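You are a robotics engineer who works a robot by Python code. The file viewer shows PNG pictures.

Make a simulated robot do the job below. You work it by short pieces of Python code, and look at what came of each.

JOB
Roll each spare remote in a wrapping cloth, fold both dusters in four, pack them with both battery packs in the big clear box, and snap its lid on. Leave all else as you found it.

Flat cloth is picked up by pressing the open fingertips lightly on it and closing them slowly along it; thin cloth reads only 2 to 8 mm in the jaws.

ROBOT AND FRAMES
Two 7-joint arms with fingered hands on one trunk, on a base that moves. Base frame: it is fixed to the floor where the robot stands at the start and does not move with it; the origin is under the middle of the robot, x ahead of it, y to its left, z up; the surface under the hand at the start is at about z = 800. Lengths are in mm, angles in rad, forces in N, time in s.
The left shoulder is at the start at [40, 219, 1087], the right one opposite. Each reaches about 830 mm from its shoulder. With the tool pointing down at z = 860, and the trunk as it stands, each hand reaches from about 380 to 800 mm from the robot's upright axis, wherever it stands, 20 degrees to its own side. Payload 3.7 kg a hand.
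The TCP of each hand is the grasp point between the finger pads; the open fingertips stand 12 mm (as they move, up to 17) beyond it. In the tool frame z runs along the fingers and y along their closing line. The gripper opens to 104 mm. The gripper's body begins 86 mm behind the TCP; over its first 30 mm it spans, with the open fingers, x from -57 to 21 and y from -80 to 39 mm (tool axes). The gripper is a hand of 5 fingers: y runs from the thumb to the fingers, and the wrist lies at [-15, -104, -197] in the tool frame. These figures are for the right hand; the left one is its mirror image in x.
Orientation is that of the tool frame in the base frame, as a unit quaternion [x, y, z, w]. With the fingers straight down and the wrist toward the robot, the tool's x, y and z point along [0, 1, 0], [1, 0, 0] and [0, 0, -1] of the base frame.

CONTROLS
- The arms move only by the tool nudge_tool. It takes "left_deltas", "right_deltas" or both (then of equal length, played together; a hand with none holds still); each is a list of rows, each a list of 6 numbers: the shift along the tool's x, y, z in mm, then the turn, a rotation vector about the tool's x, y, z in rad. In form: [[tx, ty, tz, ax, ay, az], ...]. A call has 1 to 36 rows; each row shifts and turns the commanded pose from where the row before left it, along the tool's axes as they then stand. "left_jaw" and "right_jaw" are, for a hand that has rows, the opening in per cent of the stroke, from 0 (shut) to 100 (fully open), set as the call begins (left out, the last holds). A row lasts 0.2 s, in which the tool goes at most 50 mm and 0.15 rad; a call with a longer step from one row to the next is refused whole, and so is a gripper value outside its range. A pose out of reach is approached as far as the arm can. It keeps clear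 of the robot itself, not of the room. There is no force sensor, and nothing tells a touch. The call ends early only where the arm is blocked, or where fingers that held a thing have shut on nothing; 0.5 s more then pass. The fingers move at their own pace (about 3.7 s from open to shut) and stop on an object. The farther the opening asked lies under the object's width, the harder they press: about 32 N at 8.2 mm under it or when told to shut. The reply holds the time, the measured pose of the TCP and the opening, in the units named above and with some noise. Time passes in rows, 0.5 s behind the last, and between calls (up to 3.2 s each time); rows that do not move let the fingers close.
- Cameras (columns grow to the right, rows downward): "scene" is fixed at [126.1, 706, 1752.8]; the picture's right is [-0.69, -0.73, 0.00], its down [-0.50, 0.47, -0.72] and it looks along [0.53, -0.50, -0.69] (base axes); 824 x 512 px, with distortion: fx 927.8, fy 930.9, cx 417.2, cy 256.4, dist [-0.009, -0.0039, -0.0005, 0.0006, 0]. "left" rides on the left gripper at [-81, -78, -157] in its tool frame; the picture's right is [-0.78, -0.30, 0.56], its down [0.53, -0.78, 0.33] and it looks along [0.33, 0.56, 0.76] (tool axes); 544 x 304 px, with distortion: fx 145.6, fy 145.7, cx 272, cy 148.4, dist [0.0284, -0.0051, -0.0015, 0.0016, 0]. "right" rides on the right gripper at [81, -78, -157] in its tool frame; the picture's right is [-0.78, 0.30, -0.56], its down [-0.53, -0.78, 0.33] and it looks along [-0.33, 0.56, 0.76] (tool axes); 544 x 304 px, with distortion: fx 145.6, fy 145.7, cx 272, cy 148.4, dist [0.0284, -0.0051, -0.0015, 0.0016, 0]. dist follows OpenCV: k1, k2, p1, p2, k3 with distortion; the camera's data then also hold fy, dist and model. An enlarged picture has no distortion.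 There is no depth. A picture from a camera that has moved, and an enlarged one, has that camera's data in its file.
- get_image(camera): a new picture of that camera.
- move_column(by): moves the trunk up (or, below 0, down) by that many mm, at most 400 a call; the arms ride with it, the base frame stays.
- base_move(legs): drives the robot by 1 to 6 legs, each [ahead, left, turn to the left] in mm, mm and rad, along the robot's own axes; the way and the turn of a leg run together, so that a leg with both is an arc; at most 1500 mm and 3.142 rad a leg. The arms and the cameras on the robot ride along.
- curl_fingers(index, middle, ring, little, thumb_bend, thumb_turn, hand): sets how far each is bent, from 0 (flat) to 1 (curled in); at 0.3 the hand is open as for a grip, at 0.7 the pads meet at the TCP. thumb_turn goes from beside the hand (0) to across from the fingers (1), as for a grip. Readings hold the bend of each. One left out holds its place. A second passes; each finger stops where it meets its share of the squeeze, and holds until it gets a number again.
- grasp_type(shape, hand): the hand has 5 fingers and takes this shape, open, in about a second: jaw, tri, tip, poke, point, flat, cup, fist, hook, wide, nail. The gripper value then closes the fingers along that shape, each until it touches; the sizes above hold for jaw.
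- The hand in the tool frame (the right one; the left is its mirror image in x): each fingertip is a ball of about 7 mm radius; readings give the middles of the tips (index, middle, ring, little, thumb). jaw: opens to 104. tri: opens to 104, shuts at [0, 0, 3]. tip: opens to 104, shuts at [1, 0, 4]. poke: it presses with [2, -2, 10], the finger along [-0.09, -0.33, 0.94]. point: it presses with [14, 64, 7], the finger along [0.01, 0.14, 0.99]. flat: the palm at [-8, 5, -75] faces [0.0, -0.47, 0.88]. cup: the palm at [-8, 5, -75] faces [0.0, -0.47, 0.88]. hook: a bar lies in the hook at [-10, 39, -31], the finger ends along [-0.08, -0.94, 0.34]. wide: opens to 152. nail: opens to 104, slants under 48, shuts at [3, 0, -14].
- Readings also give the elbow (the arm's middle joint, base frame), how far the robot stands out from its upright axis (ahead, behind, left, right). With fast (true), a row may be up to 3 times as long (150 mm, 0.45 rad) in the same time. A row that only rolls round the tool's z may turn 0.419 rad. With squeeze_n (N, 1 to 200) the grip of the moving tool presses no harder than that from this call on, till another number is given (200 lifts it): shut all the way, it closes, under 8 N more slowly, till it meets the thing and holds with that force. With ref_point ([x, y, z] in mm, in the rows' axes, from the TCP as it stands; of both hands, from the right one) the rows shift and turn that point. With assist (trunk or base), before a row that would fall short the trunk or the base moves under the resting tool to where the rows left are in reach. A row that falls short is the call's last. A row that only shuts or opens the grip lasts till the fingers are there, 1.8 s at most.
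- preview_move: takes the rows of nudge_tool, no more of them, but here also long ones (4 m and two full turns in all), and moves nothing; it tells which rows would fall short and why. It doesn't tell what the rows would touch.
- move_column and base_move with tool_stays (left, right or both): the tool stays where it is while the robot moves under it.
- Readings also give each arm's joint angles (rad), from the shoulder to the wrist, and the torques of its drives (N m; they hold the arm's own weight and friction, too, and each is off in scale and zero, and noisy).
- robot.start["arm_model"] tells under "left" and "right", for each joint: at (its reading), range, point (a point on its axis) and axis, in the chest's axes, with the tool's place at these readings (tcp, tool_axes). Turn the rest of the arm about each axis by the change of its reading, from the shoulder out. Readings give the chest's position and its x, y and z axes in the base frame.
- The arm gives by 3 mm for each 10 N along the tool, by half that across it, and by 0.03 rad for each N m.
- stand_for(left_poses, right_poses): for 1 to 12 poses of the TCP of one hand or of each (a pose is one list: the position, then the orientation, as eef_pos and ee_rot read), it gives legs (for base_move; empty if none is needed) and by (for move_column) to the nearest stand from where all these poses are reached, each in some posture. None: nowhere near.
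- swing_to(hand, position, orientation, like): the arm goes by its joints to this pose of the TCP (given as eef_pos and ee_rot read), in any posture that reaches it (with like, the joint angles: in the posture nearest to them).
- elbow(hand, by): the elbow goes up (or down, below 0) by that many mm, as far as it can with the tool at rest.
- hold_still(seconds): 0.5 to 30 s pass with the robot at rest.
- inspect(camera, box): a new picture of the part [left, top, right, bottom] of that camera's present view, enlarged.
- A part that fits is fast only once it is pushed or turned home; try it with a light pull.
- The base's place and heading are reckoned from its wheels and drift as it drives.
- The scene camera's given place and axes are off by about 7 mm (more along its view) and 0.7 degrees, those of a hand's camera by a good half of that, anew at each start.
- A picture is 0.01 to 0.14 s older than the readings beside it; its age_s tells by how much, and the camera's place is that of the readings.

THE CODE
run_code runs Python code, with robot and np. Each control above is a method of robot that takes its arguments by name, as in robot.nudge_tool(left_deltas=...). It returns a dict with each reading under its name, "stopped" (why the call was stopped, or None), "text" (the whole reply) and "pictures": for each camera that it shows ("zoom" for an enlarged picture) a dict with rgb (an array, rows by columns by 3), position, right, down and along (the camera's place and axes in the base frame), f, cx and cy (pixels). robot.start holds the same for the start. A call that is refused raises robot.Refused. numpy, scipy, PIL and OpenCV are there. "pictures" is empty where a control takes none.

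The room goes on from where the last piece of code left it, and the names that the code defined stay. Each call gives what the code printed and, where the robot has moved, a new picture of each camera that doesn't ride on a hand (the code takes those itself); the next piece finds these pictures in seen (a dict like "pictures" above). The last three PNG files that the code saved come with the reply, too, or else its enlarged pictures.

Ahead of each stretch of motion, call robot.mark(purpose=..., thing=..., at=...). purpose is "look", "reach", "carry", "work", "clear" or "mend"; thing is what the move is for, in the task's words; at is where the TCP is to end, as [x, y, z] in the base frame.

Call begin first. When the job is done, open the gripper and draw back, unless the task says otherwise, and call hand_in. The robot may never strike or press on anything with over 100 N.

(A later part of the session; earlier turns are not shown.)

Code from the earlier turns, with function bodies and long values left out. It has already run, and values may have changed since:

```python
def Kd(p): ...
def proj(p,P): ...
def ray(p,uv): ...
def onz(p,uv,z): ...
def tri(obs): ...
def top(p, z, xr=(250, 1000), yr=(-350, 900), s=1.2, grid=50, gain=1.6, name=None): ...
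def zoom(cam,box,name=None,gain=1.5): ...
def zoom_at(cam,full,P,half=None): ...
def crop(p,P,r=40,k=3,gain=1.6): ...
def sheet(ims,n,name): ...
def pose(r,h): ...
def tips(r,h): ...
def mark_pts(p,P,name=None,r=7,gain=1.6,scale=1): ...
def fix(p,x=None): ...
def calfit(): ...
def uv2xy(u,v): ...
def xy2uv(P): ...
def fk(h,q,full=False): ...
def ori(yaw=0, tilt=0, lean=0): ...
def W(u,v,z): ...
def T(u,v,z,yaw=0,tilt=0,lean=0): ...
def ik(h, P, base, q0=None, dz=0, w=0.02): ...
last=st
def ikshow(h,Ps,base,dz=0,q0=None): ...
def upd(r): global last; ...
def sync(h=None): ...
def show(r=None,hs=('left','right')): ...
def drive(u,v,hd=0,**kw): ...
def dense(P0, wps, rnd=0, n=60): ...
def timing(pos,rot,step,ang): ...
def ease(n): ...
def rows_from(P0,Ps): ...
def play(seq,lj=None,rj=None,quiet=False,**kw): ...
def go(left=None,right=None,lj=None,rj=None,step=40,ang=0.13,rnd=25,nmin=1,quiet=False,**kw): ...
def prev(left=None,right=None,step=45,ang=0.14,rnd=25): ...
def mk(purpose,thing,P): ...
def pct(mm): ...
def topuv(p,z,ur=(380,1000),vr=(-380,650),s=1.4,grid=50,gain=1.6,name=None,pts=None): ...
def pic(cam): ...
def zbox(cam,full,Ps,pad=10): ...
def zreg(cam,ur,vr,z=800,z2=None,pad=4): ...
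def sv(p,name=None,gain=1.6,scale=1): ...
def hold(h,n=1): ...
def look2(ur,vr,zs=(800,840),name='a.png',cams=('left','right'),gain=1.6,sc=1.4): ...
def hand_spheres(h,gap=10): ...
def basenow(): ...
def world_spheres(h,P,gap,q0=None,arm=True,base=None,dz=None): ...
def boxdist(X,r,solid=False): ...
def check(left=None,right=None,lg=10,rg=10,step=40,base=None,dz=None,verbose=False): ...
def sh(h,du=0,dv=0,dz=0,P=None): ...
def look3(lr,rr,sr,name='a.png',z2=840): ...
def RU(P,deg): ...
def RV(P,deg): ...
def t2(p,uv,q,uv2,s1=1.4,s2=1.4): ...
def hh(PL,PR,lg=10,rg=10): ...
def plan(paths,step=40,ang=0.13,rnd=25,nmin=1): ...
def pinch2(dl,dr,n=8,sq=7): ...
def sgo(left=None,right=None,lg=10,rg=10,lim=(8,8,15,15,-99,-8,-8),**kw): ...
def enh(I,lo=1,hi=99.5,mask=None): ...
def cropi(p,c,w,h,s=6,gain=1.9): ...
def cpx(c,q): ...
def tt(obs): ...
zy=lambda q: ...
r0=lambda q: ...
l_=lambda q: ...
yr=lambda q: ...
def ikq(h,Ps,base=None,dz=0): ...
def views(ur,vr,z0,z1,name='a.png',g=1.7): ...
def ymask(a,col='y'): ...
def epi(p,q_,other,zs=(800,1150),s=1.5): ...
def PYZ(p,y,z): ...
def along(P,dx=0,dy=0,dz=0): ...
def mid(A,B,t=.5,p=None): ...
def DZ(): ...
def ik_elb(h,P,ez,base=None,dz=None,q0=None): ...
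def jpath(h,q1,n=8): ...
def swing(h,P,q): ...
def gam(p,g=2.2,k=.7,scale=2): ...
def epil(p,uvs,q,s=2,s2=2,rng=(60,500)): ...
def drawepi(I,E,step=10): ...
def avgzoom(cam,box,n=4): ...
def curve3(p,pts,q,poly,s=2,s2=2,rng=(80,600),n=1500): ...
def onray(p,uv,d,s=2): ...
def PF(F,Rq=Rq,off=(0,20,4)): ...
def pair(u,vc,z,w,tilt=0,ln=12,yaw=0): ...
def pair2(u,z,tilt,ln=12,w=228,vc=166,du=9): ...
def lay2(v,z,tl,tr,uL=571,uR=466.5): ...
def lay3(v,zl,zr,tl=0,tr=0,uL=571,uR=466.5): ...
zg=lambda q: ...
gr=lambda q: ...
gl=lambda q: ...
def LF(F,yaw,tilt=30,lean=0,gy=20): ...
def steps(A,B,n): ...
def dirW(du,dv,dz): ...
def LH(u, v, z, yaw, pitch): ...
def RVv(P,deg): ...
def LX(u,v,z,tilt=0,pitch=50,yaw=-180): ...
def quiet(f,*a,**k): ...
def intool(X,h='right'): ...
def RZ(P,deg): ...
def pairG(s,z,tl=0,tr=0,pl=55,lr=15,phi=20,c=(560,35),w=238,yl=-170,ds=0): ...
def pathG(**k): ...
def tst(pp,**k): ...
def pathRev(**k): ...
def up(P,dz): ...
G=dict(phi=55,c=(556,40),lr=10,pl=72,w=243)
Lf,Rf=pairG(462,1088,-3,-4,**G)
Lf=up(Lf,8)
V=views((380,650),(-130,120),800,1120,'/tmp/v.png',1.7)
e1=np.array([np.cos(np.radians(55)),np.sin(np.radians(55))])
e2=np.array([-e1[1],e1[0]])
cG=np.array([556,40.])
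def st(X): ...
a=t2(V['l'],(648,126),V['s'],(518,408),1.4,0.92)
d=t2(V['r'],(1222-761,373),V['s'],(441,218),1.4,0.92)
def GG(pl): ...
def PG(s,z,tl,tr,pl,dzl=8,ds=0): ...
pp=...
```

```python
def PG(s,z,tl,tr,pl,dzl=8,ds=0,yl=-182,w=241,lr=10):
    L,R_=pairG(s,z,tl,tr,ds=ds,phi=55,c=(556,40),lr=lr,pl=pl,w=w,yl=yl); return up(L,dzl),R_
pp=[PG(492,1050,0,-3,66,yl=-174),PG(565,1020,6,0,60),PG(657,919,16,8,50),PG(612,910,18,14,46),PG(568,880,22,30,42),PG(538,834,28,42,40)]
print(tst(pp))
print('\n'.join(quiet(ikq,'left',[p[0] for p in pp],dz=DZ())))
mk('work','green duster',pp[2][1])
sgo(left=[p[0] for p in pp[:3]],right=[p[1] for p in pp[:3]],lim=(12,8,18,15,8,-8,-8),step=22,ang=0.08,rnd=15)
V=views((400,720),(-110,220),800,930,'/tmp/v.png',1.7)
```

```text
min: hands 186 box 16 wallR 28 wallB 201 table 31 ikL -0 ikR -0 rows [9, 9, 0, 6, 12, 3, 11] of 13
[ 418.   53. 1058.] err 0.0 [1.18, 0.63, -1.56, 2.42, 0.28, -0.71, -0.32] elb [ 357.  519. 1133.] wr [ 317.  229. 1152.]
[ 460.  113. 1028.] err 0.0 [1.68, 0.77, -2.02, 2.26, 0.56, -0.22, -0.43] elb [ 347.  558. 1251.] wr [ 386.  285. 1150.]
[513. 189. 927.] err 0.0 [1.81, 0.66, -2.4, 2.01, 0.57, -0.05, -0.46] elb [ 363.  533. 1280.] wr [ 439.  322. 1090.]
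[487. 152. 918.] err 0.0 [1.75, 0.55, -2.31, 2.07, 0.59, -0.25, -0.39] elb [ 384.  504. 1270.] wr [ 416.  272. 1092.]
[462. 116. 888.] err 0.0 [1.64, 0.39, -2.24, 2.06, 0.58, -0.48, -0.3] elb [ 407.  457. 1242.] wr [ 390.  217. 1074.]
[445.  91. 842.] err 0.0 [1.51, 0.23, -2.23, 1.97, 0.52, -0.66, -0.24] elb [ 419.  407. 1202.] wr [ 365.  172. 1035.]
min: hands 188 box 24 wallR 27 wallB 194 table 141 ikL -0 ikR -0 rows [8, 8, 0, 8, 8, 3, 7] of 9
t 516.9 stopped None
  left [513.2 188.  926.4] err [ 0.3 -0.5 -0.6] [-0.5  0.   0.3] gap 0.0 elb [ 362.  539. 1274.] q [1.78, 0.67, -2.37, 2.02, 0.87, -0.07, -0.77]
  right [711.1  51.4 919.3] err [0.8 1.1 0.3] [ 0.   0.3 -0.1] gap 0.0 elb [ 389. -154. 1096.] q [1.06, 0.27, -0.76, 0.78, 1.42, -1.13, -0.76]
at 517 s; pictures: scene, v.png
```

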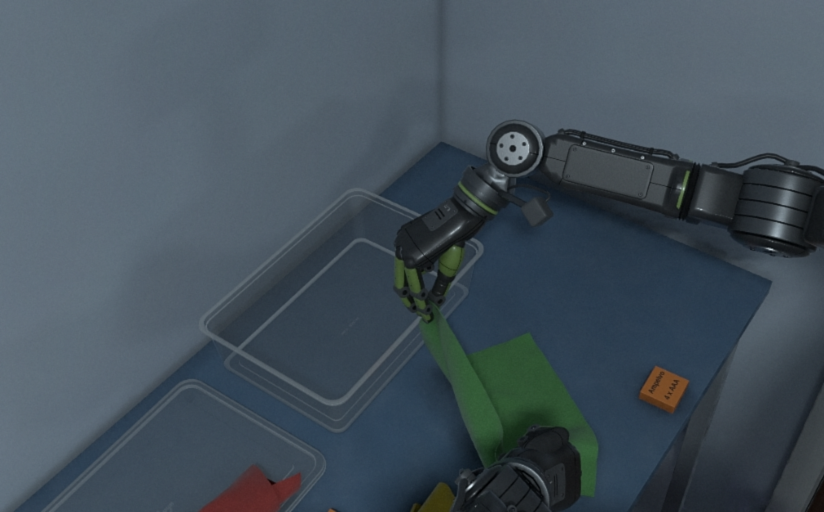

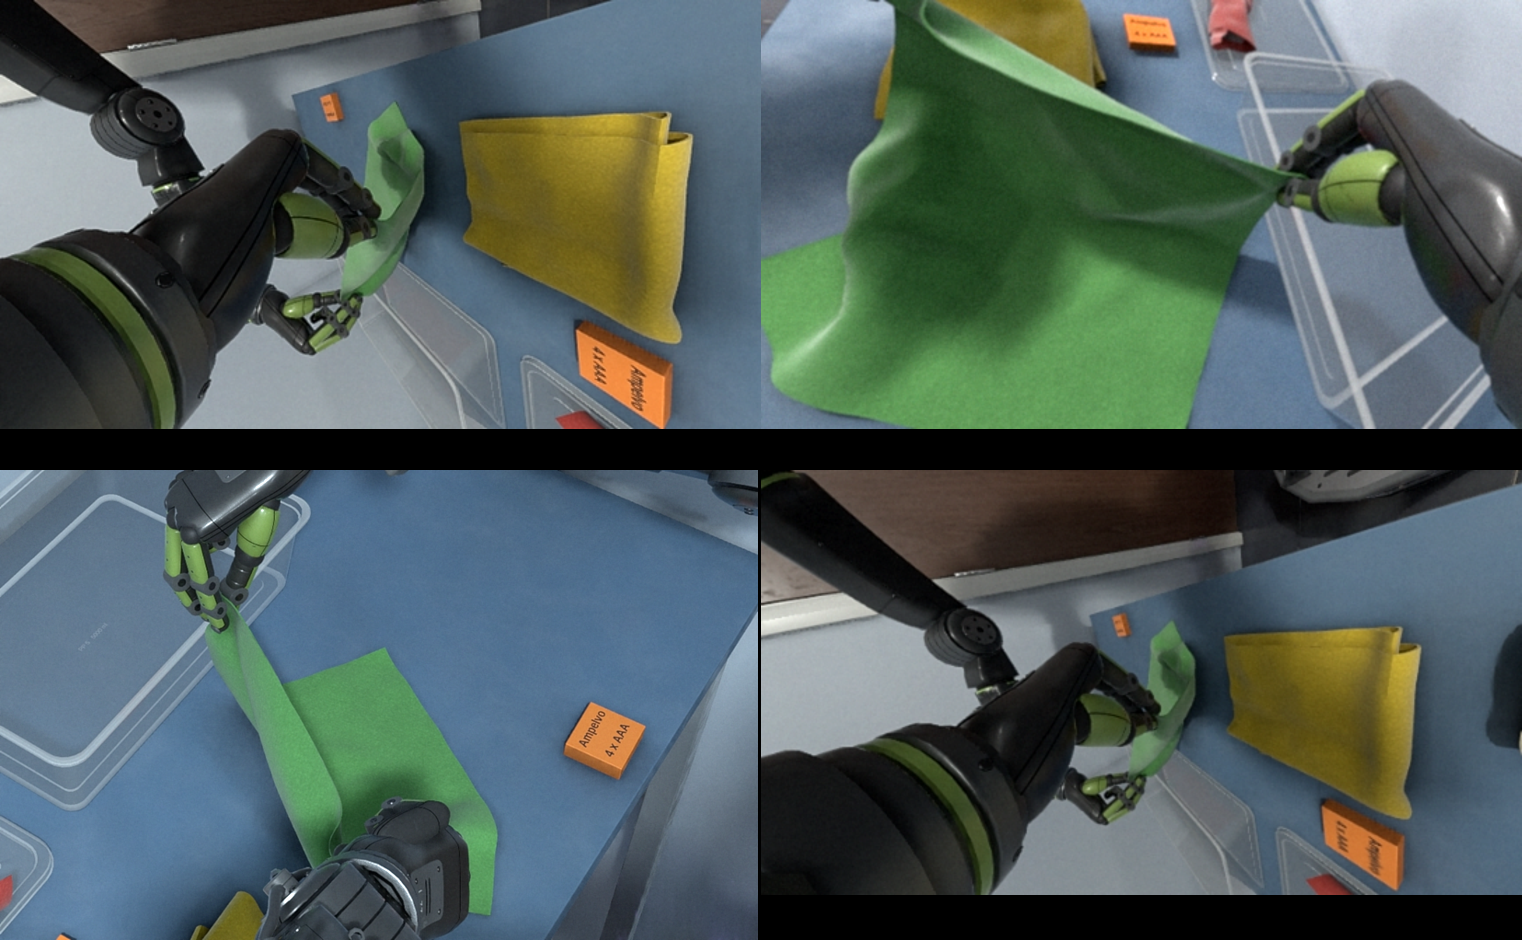

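```python
C=avgzoom('scene',[450,320,640,512],3)
A=pic('right')
t1=topuv(C,802,(380,720),(-130,220),2.2)
t2_=topuv(A,802,(380,720),(-130,220),2.2)
print(type(t1))
sheet([t1,t2_],2,'/tmp/a.png')
```

```text
<class 'PIL.Image.Image'>
at 517 s; pictures: a.png
```

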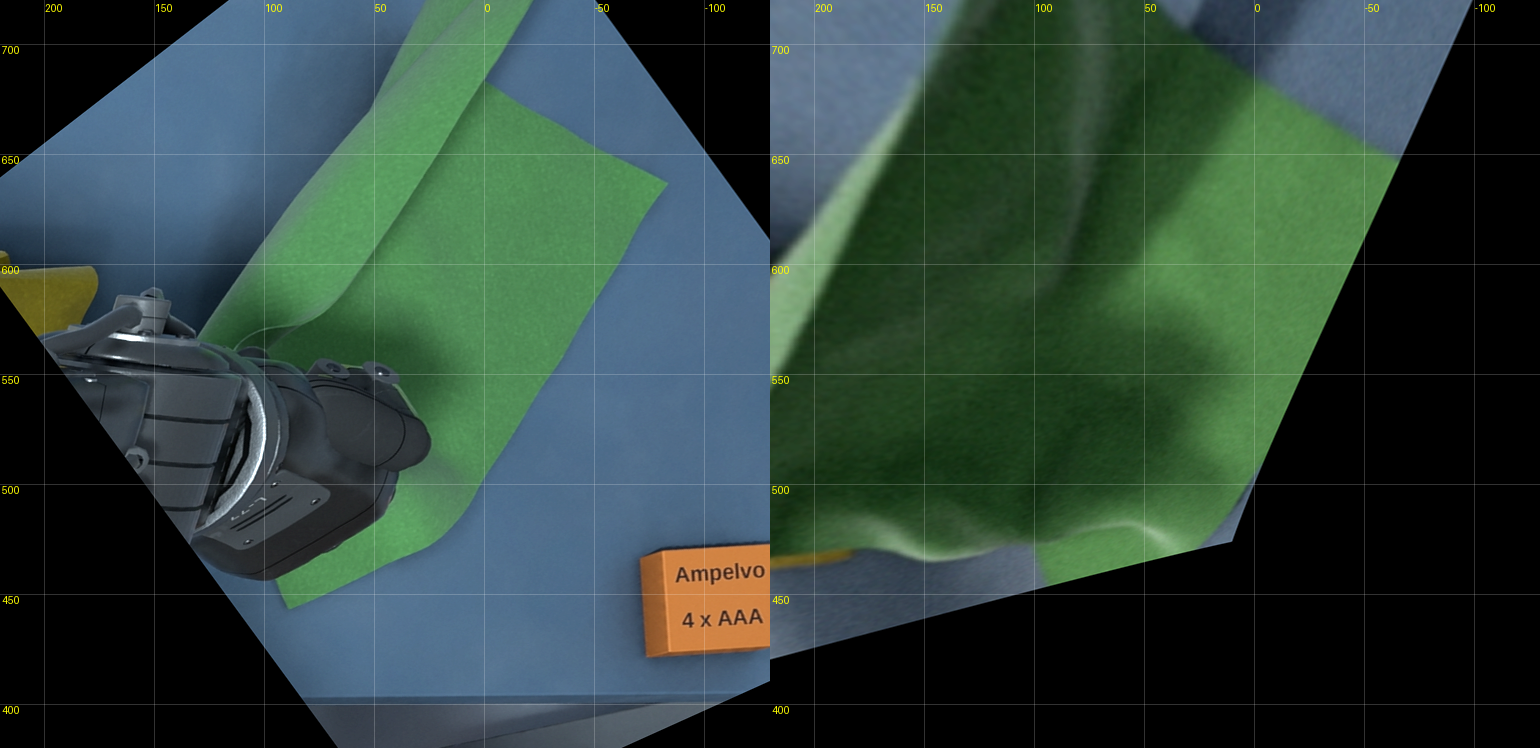

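```python
pp=[PG(600,995,8,3,56),PG(530,1052,0,0,60,yl=-176),PG(472,1082,-18,-4,60,ds=-28,yl=-172,dzl=2,w=240)]
print(tst(pp))
o=quiet(ikq,'left',[p[0] for p in pp],dz=DZ()); print('\n'.join(o))
r=prev(left=[p[0] for p in pp],right=[p[1] for p in pp])
```

```text
min: hands 189 box 39 wallR 27 wallB 200 table 157 ikL -0 ikR -0 rows [0, 0, 8, 0, 0, 3, 1] of 9
[ 480.  142. 1003.] err 0.0 [1.77, 0.77, -2.17, 2.18, 0.87, -0.12, -0.71] elb [ 345.  558. 1272.] wr [ 409.  304. 1140.]
[ 440.   85. 1060.] err 0.0 [1.46, 0.74, -1.72, 2.36, 0.53, -0.48, -0.32] elb [ 353.  550. 1204.] wr [ 354.  258. 1172.]
[ 391.   14. 1084.] err 0.0 [1.13, 0.52, -1.47, 2.41, 0.28, -0.7, -0.02] elb [ 368.  490. 1116.] wr [ 311.  206. 1165.]
8 rows: every row is in reach
left fingertips at the last pose, as now bent (base frame): [[379.0, 75.0, 1075.0], [390.0, 81.0, 1089.0], [349.0, 114.0, 1136.0], [353.0, 119.0, 1148.0], [386.0, 85.0, 1080.0]]
right fingertips at the last pose, as now bent (base frame): [[604.0, 12.0, 1079.0], [621.0, 7.0, 1074.0], [645.0, -9.0, 1141.0], [657.0, -16.0, 1144.0], [610.0, 1.0, 1077.0]]
at 517 s; pictures: scene
```

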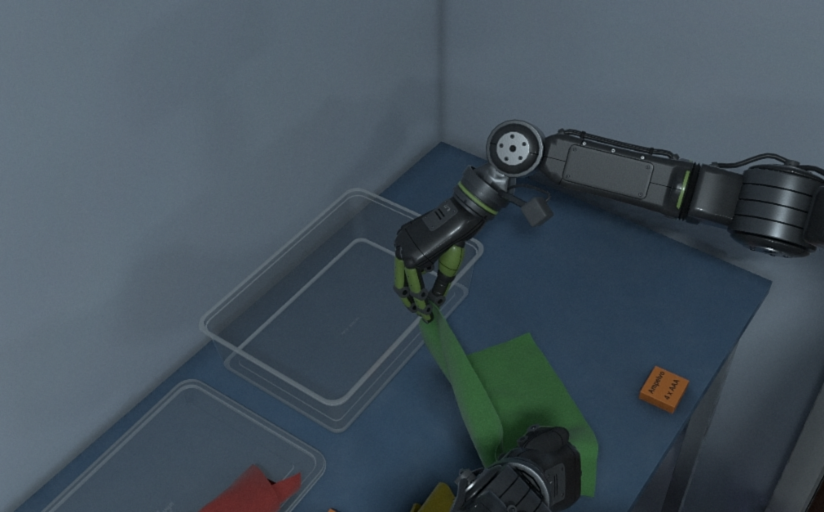

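```python
pp=[PG(605,995,8,3,56),PG(560,1078,-2,0,60,yl=-176,dzl=4),PG(472,1084,-18,-4,60,ds=-28,yl=-172,dzl=2,w=240)]
mk('mend','green duster',pp[2][1])
sgo(left=[p[0] for p in pp],right=[p[1] for p in pp],lim=(12,8,18,15,8,-8,-8),step=26,ang=0.08,rnd=20)
upd(robot.hold_still(seconds=1.0))
V=views((380,650),(-130,120),800,1120,'/tmp/v.png',1.7)
```

```text
min: hands 189 box 40 wallR 27 wallB 200 table 158 ikL -0 ikR -0 rows [0, 0, 8, 0, 0, 5, 1] of 9
t 521.0 stopped None
  left [ 390.3   13.6 1085.5] err [-0.9 -0.2 -0.5] [-0.   0.   0.1] gap 0.0 elb [ 364.  487. 1101.] q [1.08, 0.49, -1.42, 2.41, 0.32, -0.74, -0.09]
  right [ 604.6 -100.5 1083.5] err [ 0.8  0.4 -0.5] [-0.1  0.4 -0.1] gap 0.0 elb [ 342. -288. 1153.] q [1.17, 0.74, -0.69, 1.38, 1.54, -1.62, -0.38]
at 523 s; pictures: scene, v.png
```

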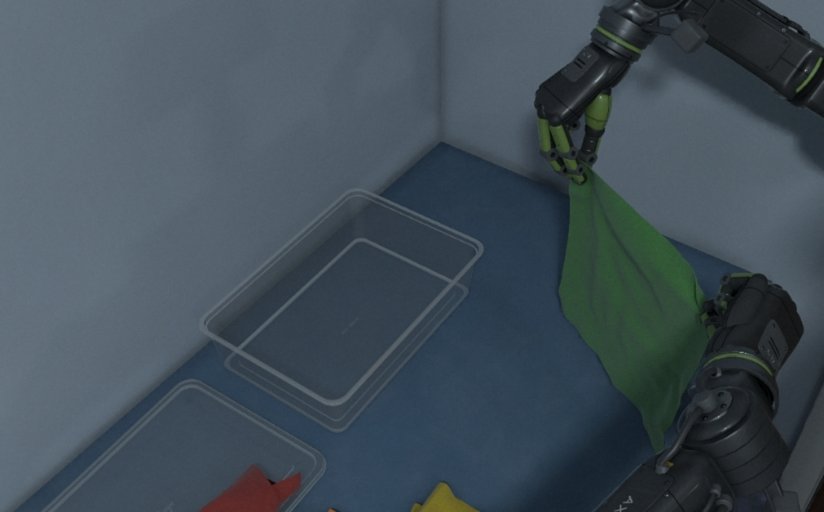

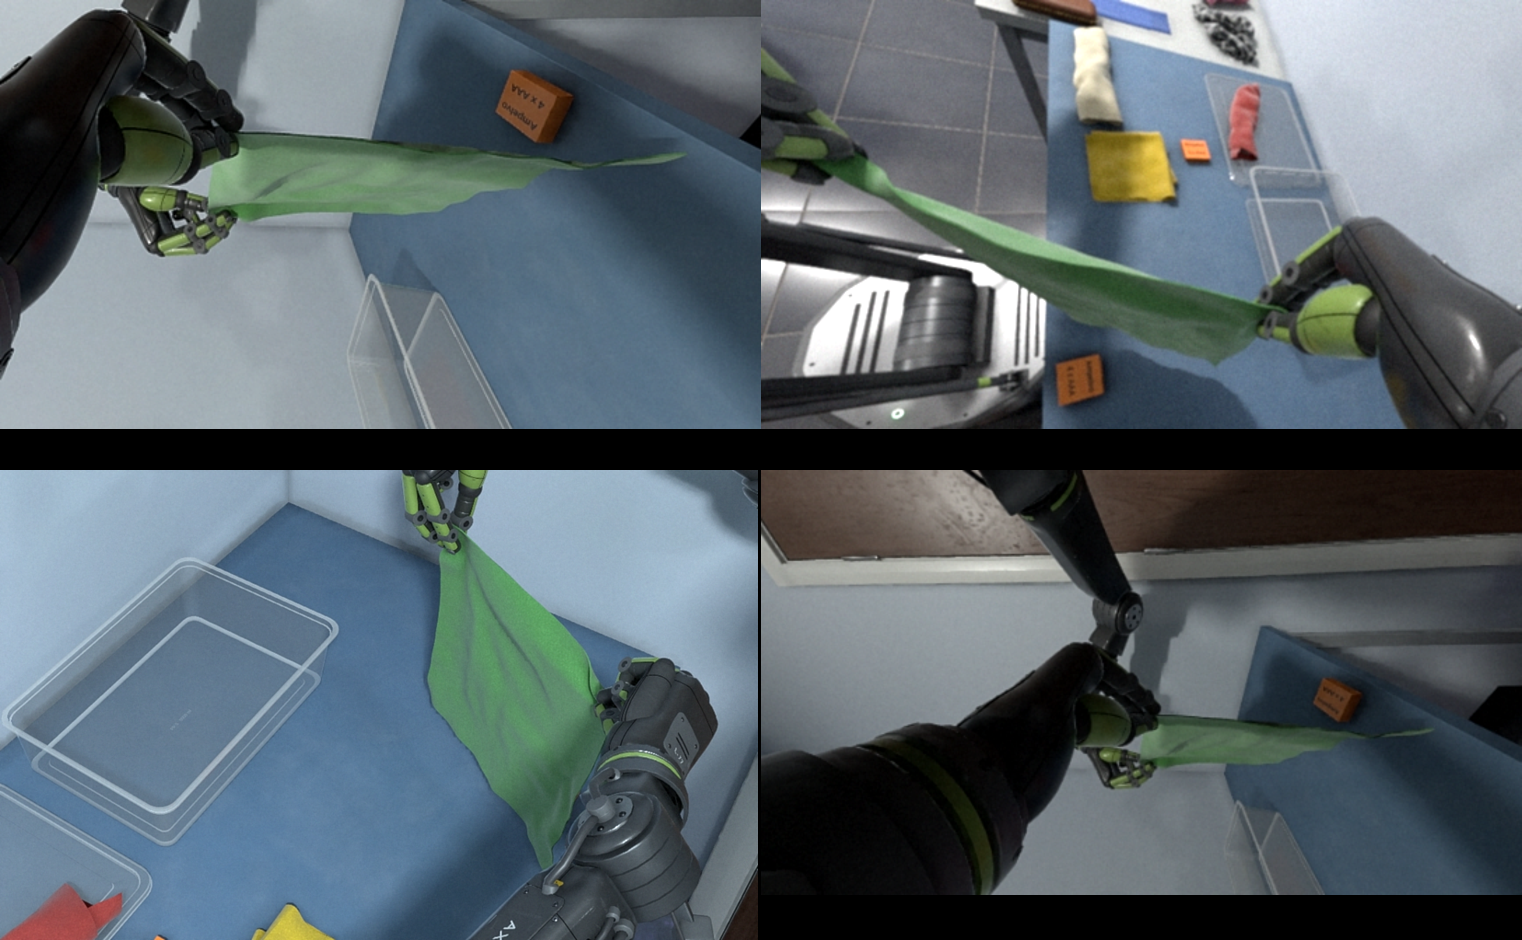

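```python
a=t2(V['l'],(686,153),V['s'],(545,872-470),1.4,0.92); print(a,st(a[0]))
d=t2(V['r'],(1218-761,366),V['s'],(429,683-470),1.4,0.92); print(d,st(d[0]))
print(st(xy2uv(pose(last,'left')[0])),st(xy2uv(pose(last,'right')[0])))
```

```text
(array([402.,  21., 842.]), np.float64(0.1)) [456. 115. 842.]
(array([ 615., -122.,  855.]), np.float64(1.8)) [ 461. -141.  855.]
[ 444.  121. 1086.] [ 473. -120. 1084.]
at 523 s; pictures: none, as the robot has not moved
```

```python
pp=[PG(482,1035,-14,-3,62,ds=-20,yl=-170,dzl=12),PG(565,1012,-4,0,62,ds=-4,yl=-168,dzl=12),PG(657,915,6,8,58,yl=-163,dzl=10),PG(612,908,12,14,52,yl=-166),PG(568,878,20,30,44,yl=-170),PG(538,834,28,42,40,yl=-172)]
print(tst(pp))
o=quiet(ikq,'left',[p[0] for p in pp],dz=DZ()); print('\n'.join(o))
q6=[eval(x.split('err ')[1].split(' elb')[0].split(' ',1)[1])[5] for x in o]
if max(q6)<-0.25:
    mk('work','green duster',pp[2][1])
    sgo(left=[p[0] for p in pp[:3]],right=[p[1] for p in pp[:3]],lim=(12,8,18,15,8,-8,-8),step=22,ang=0.08,rnd=12)
    V=views((400,720),(-110,220),800,930,'/tmp/v.png',1.7)
```

```text
min: hands 182 box 14 wallR 27 wallB 200 table 31 ikL -0 ikR -0 rows [13, 9, 0, 7, 13, 8, 12] of 14
[ 401.   29. 1047.] err 0.0 [0.99, 0.56, -1.47, 2.39, 0.18, -0.7, -0.14] elb [ 343.  501. 1083.] wr [ 307.  213. 1132.]
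[ 458.  110. 1024.] err 0.0 [1.15, 0.82, -1.58, 2.35, 0.3, -0.5, -0.28] elb [ 318.  569. 1140.] wr [ 349.  277. 1125.]
[513. 189. 925.] err 0.0 [1.06, 0.92, -1.67, 2.11, 0.2, -0.34, -0.38] elb [ 289.  590. 1133.] wr [ 386.  327. 1047.]
[487. 152. 916.] err 0.0 [1.14, 0.78, -1.76, 2.16, 0.3, -0.57, -0.43] elb [ 325.  558. 1133.] wr [ 371.  278. 1060.]
[462. 116. 886.] err 0.0 [1.18, 0.56, -1.82, 2.12, 0.41, -0.8, -0.45] elb [ 364.  502. 1126.] wr [ 359.  217. 1057.]
[445.  91. 842.] err 0.0 [1.12, 0.37, -1.88, 2.01, 0.38, -0.97, -0.44] elb [ 378.  448. 1099.] wr [ 340.  166. 1025.]
min: hands 187 box 20 wallR 28 wallB 194 table 135 ikL -0 ikR -0 rows [1, 8, 0, 8, 8, 3, 7] of 9
t 526.9 stopped None
  left [513.5 187.7 924.3] err [ 0.6 -0.9 -0.7] [-0.5 -0.2 -0.3] gap 0.0 elb [ 288.  592. 1128.] q [1.05, 0.91, -1.66, 2.12, 0.23, -0.35, -0.41]
  right [711.1  51.2 914.7] err [ 0.7  0.9 -0.3] [ 0.   0.3 -0.2] gap 0.0 elb [ 389. -151. 1094.] q [1.05, 0.25, -0.73, 0.76, 1.4, -1.13, -0.78]
at 527 s; pictures: scene, v.png
```

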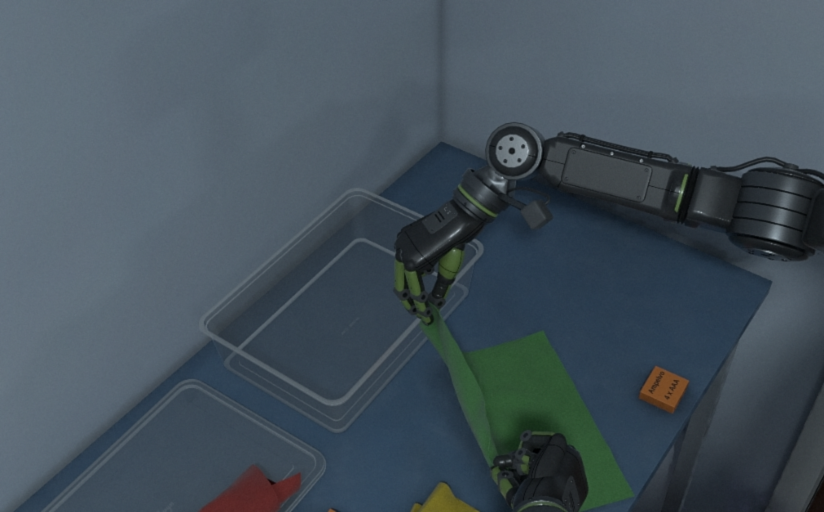

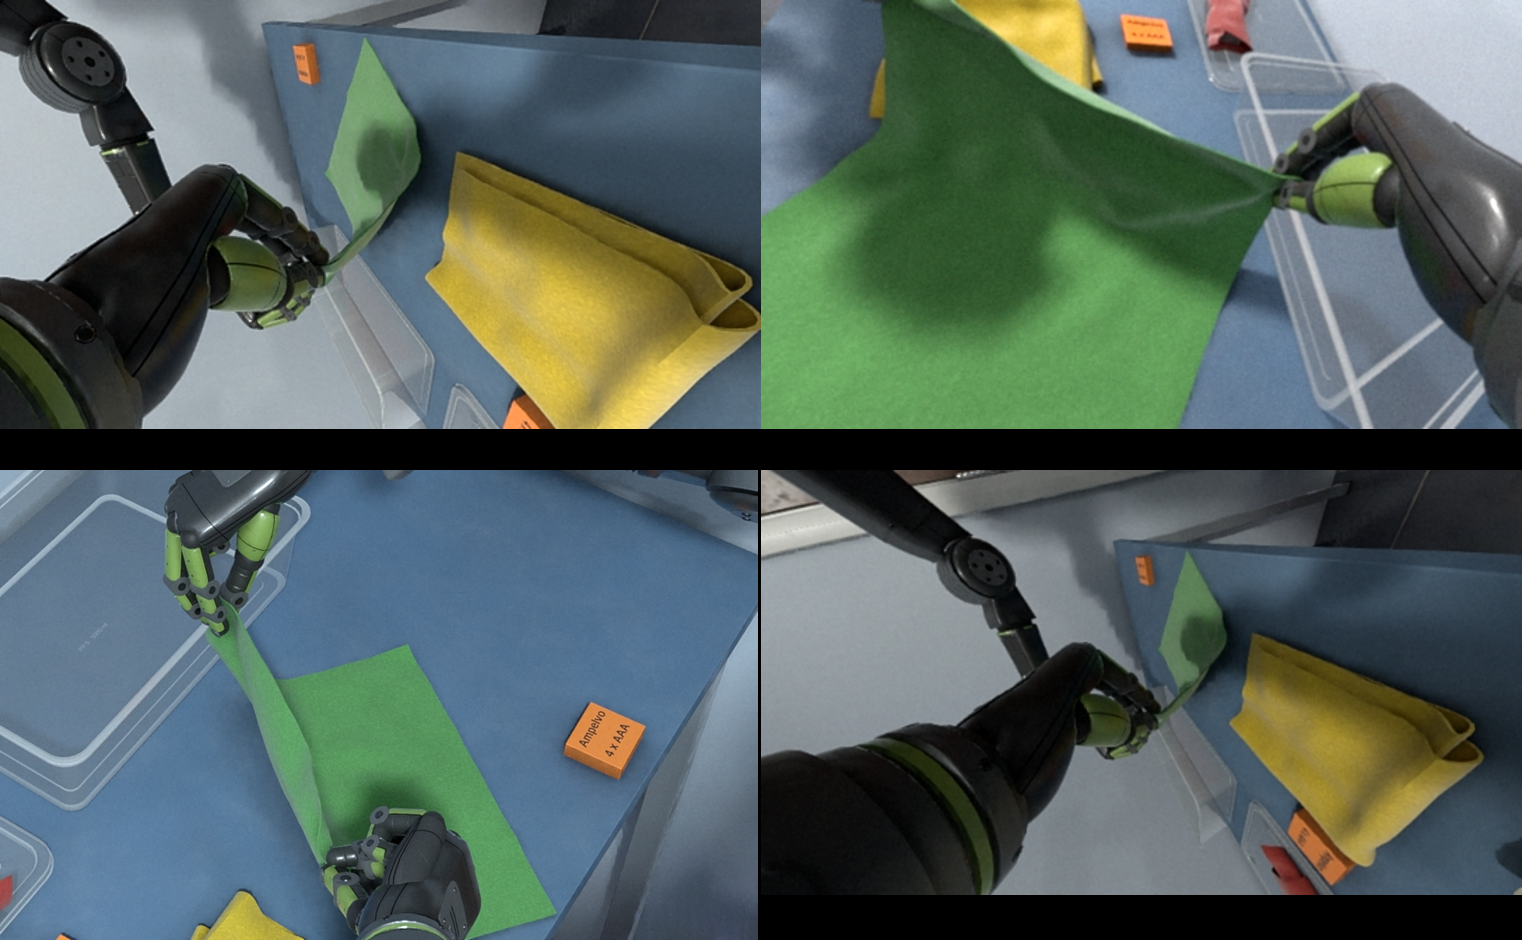

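```python
def oz(p,px,z,s=1): return xy2uv(onz(p,(px[0]/s,px[1]/s),z))[0]
for nm,p,px,s in [('A s',V['s'],(556,442),.92),('D s',V['s'],(408,176),.92),('A l',V['l'],(365,38),1.4),('D l',V['l'],(326,175),1.4),('edge r',V['r'],(1182-761,420),1.4),('edge r',V['r'],(1225-761,305),1.4),('edgeL r',V['r'],(0,208),1.4),('edgeL r',V['r'],(80,165),1.4),('edgeL l',V['l'],(385,75),1.4),('edgeL l',V['l'],(400,98),1.4)]:
    X=oz(p,px,802,s); print(nm,np.round(X),st(X))
Z=avgzoom('right',[240,150,310,200],3)
Z2=avgzoom('left',[265,150,335,200],3)
Z3=avgzoom('scene',[400,280,470,340],3); Z4=avgzoom('scene',[470,430,550,500],3)
sheet([gam(Z,2.0,0.7,1.3),gam(Z2,2.0,0.7,1.3),gam(Z3,2,0.7,0.86),gam(Z4,2,0.7,0.86)],2,'/tmp/a.png')
```

```text
A s [407.  59. 802.] [490. 133. 802.]
D s [622. -96. 802.] [ 486. -132.  802.]
A l [417.  67. 802.] [502. 129. 802.]
D l [636. -96. 802.] [ 494. -144.  802.]
edge r [647. -63. 802.] [ 528. -133.  802.]
edge r [689.  -6. 802.] [ 598. -135.  802.]
edgeL r [443. 120. 802.] [561. 138. 802.]
edgeL r [464. 145. 802.] [593. 136. 802.]
edgeL l [442.  96. 802.] [540. 125. 802.]
edgeL l [456. 116. 802.] [565. 126. 802.]
at 527 s; pictures: a.png
```

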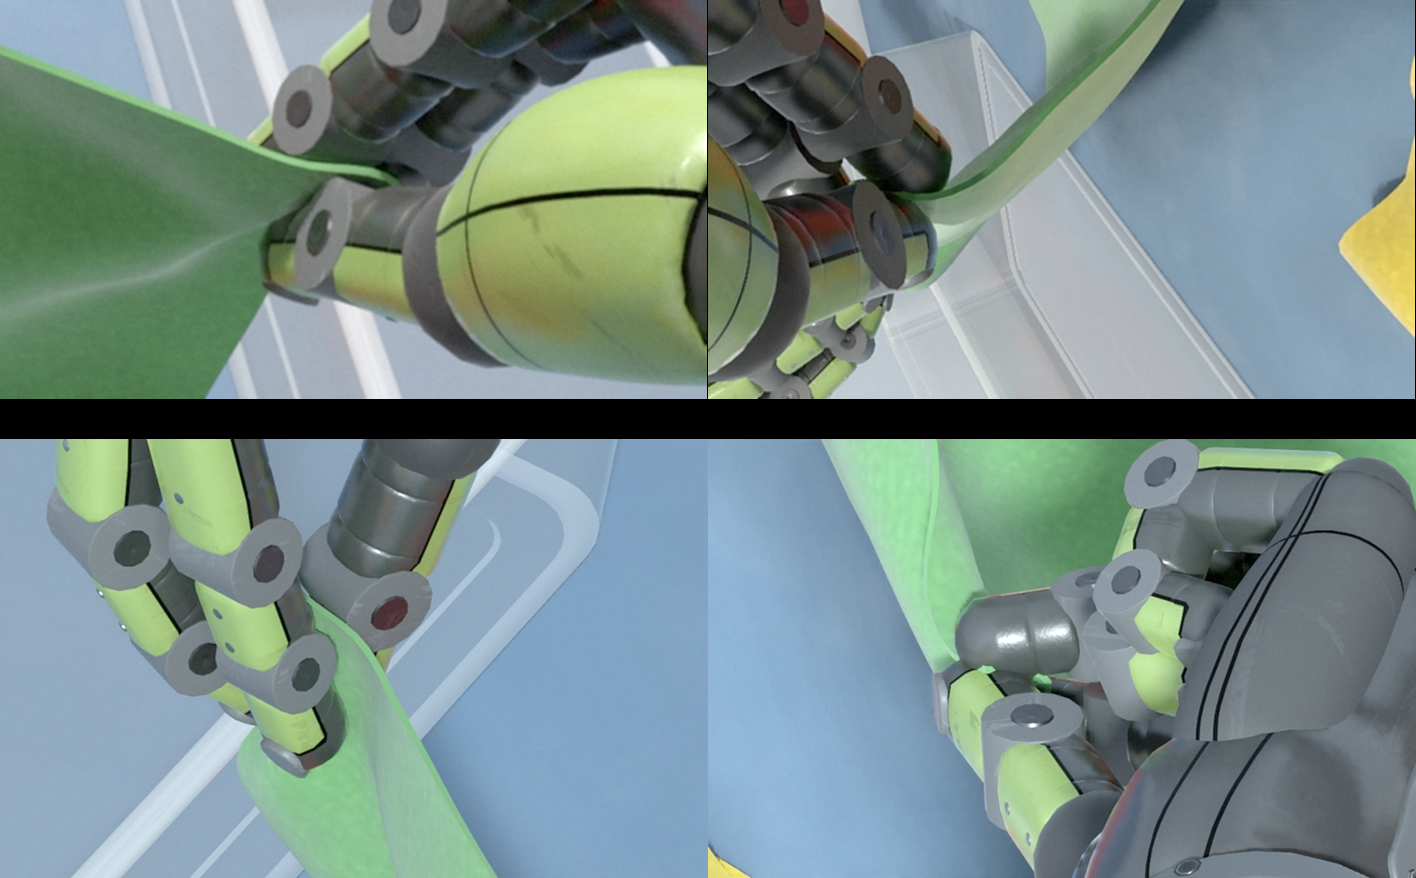

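```python
pp=[PG(610,908,12,14,52,yl=-166,dzl=10,ds=3),PG(562,878,20,30,46,yl=-170,dzl=6,ds=3),PG(528,834,28,42,42,yl=-172,dzl=-2,ds=2)]
mk('work','green duster',pp[2][1])
sgo(left=[p[0] for p in pp],right=[p[1] for p in pp],lim=(12,8,18,15,8,-8,-8),step=16,ang=0.08,rnd=15)
V=views((400,720),(-110,190),800,850,'/tmp/v.png',1.7)
```

```text
min: hands 186 box 15 wallR 70 wallB 205 table 31 ikL -0 ikR -0 rows [6, 2, 6, 0, 6, 1, 5] of 7
t 530.6 stopped None
  left [439.4  83.4 831.2] err [-0.7 -1.2 -0.8] [-0.2 -0.2 -0. ] gap 0.0 elb [ 372.  445. 1083.] q [1.07, 0.35, -1.88, 1.99, 0.3, -0.98, -0.44]
  right [637.3 -54.6 834. ] err [0.9 0.7 0. ] [-0.   0.3  0. ] gap 0.0 elb [ 281. -209.  996.] q [0.55, 0.42, -0.26, 0.8, 1.98, -1.19, -1.63]
at 531 s; pictures: scene, v.png
```

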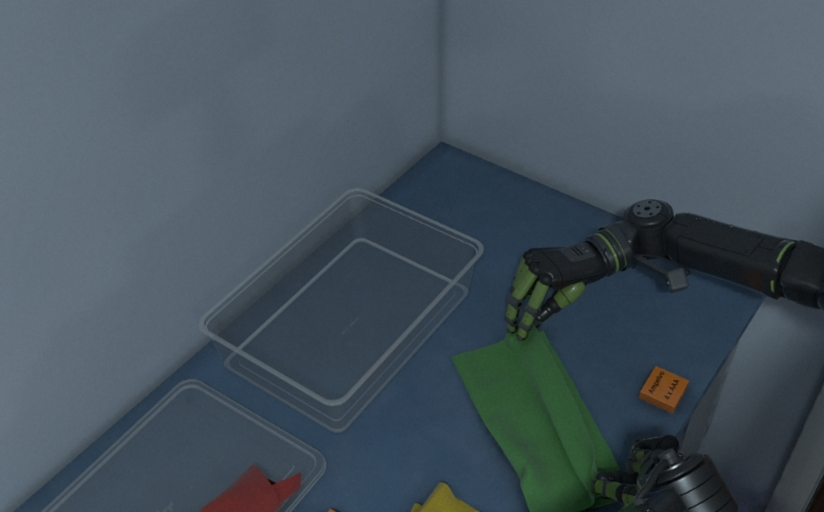

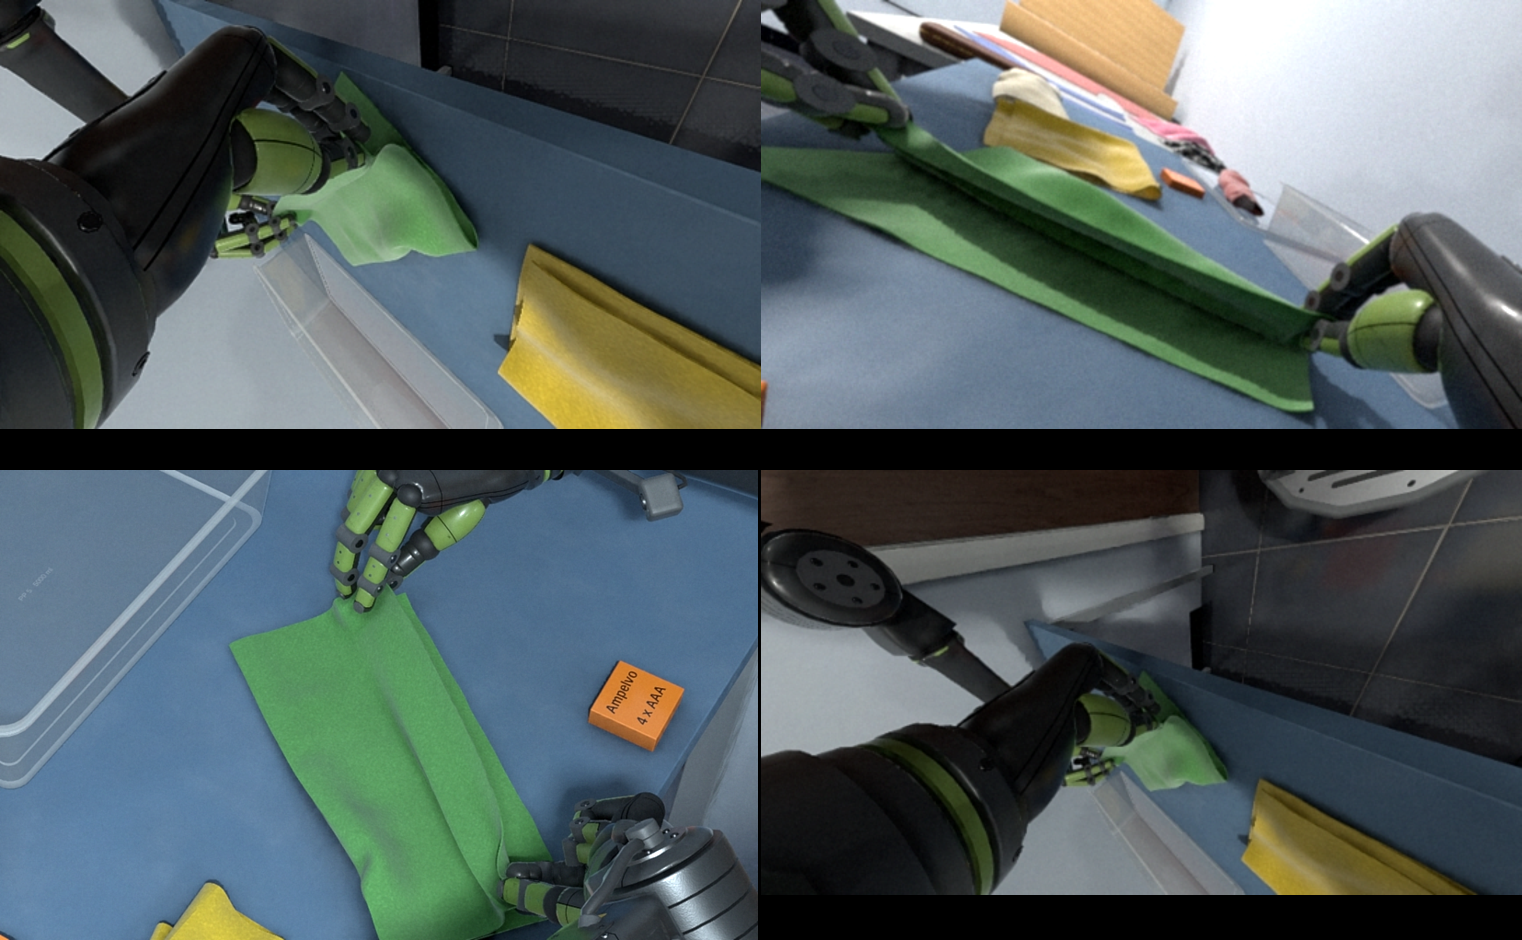

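```python
for nm,p,px,s,z in [('crR',V['s'],(231,175),.92,805),('crM',V['s'],(305,320),.92,805),('crL',V['s'],(378,468),.92,805),('crL l',V['l'],(478,245),1.4,805),('crR l',V['l'],(357,265),1.4,805),('D',V['s'],(409,123),.92,802),('D r',V['r'],(1312-761,411),1.4,802),('A l',V['l'],(343,73),1.4,802)]:
    X=oz(p,px,z,s); print(nm,np.round(X),st(X))
for X in curve3(V['s'],[(400,135),(430,200),(465,270),(490,330),(500,380)],V['r'],[(1310-761,312),(1200-761,272),(1100-761,228),(1000-761,182),(950-761,155),(910-761,128)],s=.92,s2=1.4,rng=(600,1400)): print(st(X))
```

```text
crR [694.  17. 805.] [ 620. -126.  805.]
crM [587.  87. 805.] [616.   2. 805.]
crL [493. 150. 805.] [614. 115. 805.]
crL l [501. 154. 805.] [621. 111. 805.]
crR l [691.  18. 805.] [ 620. -123.  805.]
D [621. -99. 802.] [ 483. -133.  802.]
D r [629. -89. 802.] [ 496. -133.  802.]
A l [415.  62. 802.] [497. 128. 802.]
(400, 135) [603. -52. 845.] res 0.0 [521. 302.]
(430, 200) [561. -20. 838.] res 0.4 [424. 265.]
(465, 270) [515.  14. 835.] res 0.4 [312. 215.]
(490, 330) [481.  43. 832.] res 0.4 [220. 172.]
(500, 380) [459.  70. 831.] res 0.4 [163. 137.]
[512. -91. 845.]
[514. -39. 838.]
[515.  18. 835.]
[519.  63. 832.]
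[529.  97. 831.]
at 531 s; pictures: none, as the robot has not moved
```

```python
Lq,Rq=PG(517,827,28,42,42,yl=-172,dzl=-3,ds=-3,w=243)
mk('work','green duster',Rq)
sgo(left=[Lq],right=[Rq],lim=(12,8,18,15,8,-8,-8),step=8,ang=0.08)
def shs(P,ds,dt,dz): 
    d=ds*e1+dt*e2; return (P[0]+dirW(d[0],d[1],dz),P[1])
L1=shs(Lq,-14,22,4); R1=shs(Rq,-26,-16,0)
L2=shs(Lq,-18,40,50); R2=shs(Rq,-26,-22,50)
print(tst([(L1,R1),(L2,R2)]))
mk('clear','green duster',R2)
play({'left':[Lq]*3,'right':[Rq]*3},lj=pct(20),rj=pct(20))
sgo(left=[L1,L2],right=[R1,R2],lim=(12,8,18,15,8,-8,-8),step=14,rnd=10)
V=views((400,720),(-110,190),800,850,'/tmp/v.png',1.7)
```

```text
min: hands 185 box 47 wallR 61 wallB 290 table 24 ikL -0 ikR -0 rows [0, 0, 0, 0, 0, 0, 0] of 1
t 531.8 stopped None
  left [429.9  71.2 823.4] err [-0.2 -0.8 -0.6] [-0.2 -0.2 -0. ] gap 0.0 elb [ 370.  433. 1073.] q [1.04, 0.31, -1.88, 1.97, 0.27, -1.0, -0.42]
  right [631.8 -63.9 826.2] err [ 0.9  1.  -0.8] [-0.   0.3  0. ] gap 0.0 elb [ 278. -212.  996.] q [0.55, 0.43, -0.25, 0.77, 1.99, -1.21, -1.66]
min: hands 218 box 48 wallR 27 wallB 287 table 37 ikL -0 ikR -0 rows [0, 1, 1, 1, 0, 0, 1] of 2
t 533.3 stopped None
  left [429.4  71.3 824.5] err [-0.7 -0.7  0.5] [-0.3 -0.2 -0.1] gap 21.8 elb [ 370.  433. 1073.] q [1.04, 0.31, -1.88, 1.97, 0.27, -1.0, -0.42]
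  right [631.9 -64.1 826.4] err [ 1.   0.8 -0.6] [-0.   0.3  0. ] gap 19.2 elb [ 279. -212.  996.] q [0.55, 0.43, -0.25, 0.77, 1.99, -1.21, -1.66]
min: hands 218 box 48 wallR 27 wallB 287 table 37 ikL -0 ikR -0 rows [0, 1, 1, 1, 0, 0, 1] of 2
t 536.0 stopped None
  left [386.4  79.9 873.4] err [-0.6 -0.3 -0.6] [-0.3 -0.3 -0.2] gap 21.8 elb [ 375.  437. 1082.] q [1.07, 0.32, -1.87, 2.2, 0.28, -1.21, -0.36]
  right [635.3 -97.9 877.4] err [1.4 0.9 0.4] [-0.   0.3  0. ] gap 19.2 elb [ 273. -241. 1010.] q [0.56, 0.53, -0.26, 0.9, 2.02, -1.23, -1.53]
at 536 s; pictures: scene, v.png
```

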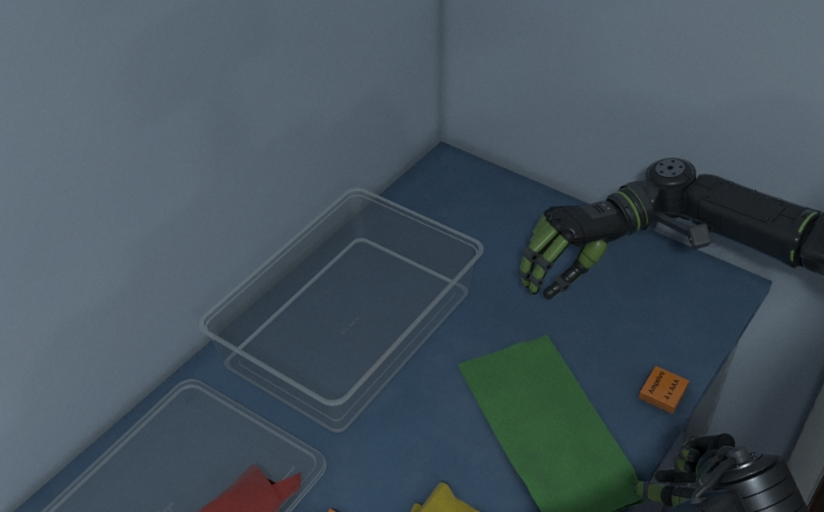

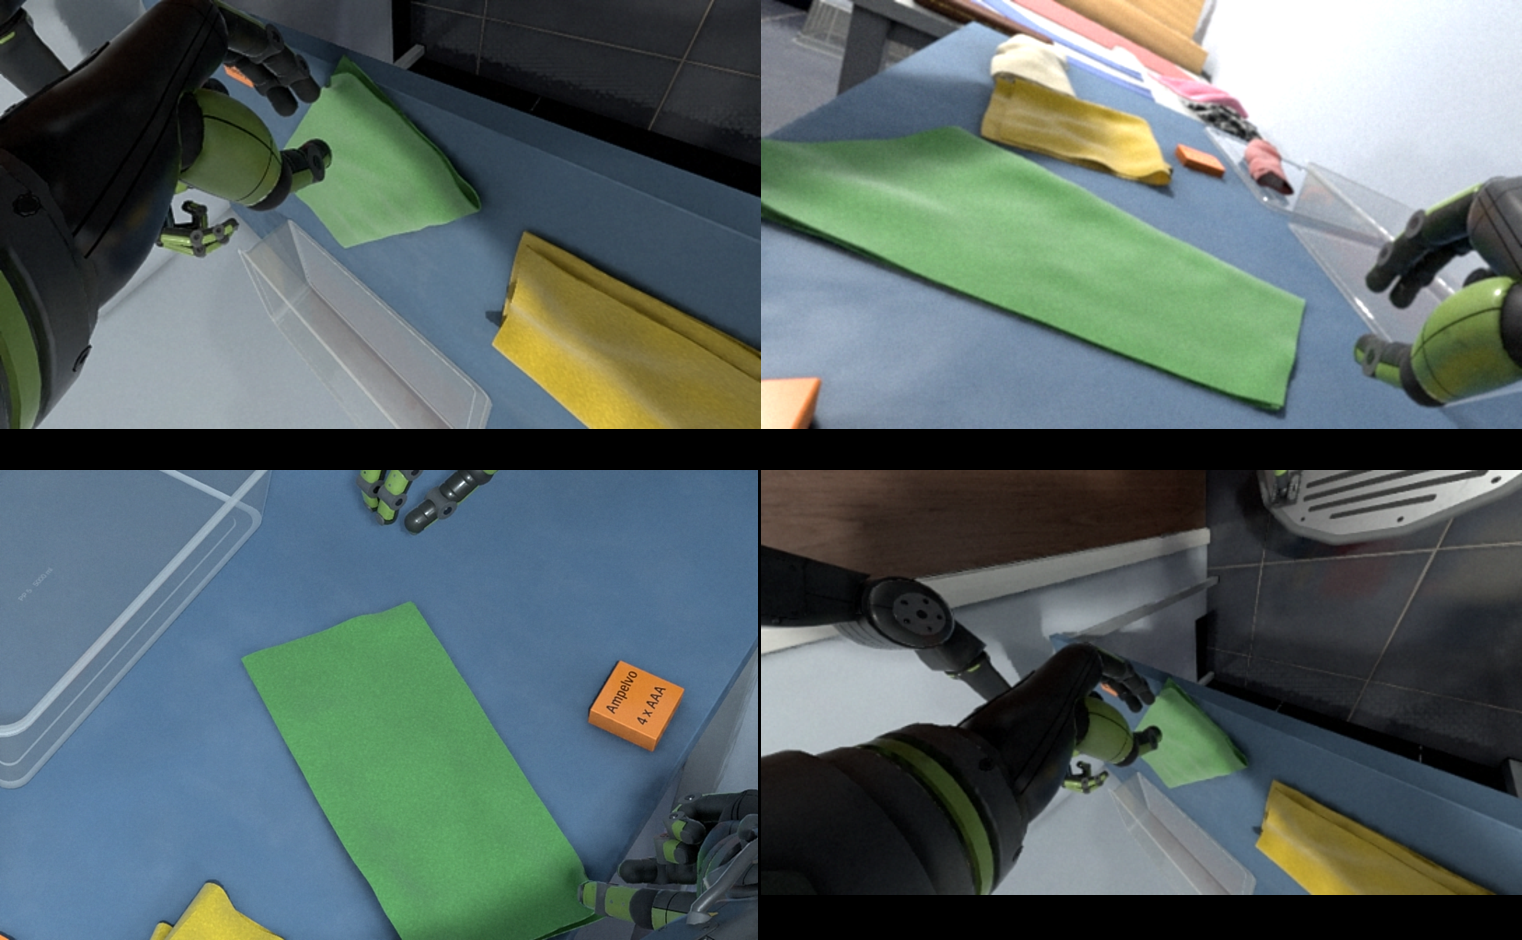

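```python
C=avgzoom('scene',[440,310,670,512],3)
sheet([topuv(C,804,(380,720),(-130,200),2.6)],1,'/tmp/a.png')
for nm,p,px,s,z in [('crR',V['s'],(243,190),.92,805),('crL',V['s'],(400,468),.92,805),('crL l',V['l'],(481,208),1.4,806),('crR l',V['l'],(346,247),1.4,805),('D',V['s'],(413,132),.92,803),('open s',V['s'],(540,340),.92,803),('D r',V['r'],(1284-761,408),1.4,802),('crR r',V['r'],(1305-761,300),1.4,805),('crL r',V['r'],(958-761,127),1.4,815),('open r',V['r'],(0,221),1.4,801),('open r',V['r'],(1000-761,310),1.4,801),('A l',V['l'],(345,57),1.4,802)]:
    X=oz(p,px,z,s); print(nm,np.round(X),st(X))
```

```text
crR [680.  23. 805.] [ 617. -111.  805.]
crL [483. 142. 805.] [602. 119. 805.]
crL l [474. 154. 806.] [606. 132. 806.]
crR l [688.  17. 805.] [ 617. -122.  805.]
D [614. -92. 803.] [ 485. -123.  803.]
open s [459.  11. 803.] [480.  63. 803.]
D r [619. -88. 802.] [ 491. -125.  802.]
crR r [681.  16. 805.] [ 612. -117.  805.]
crL r [458. 157. 815.] [600. 147. 815.]
open r [428.  28. 801.] [477.  98. 801.]
open r [501. -18. 801.] [481.  12. 801.]
A l [398.  52. 802.] [480. 136. 802.]
at 536 s; pictures: a.png
```

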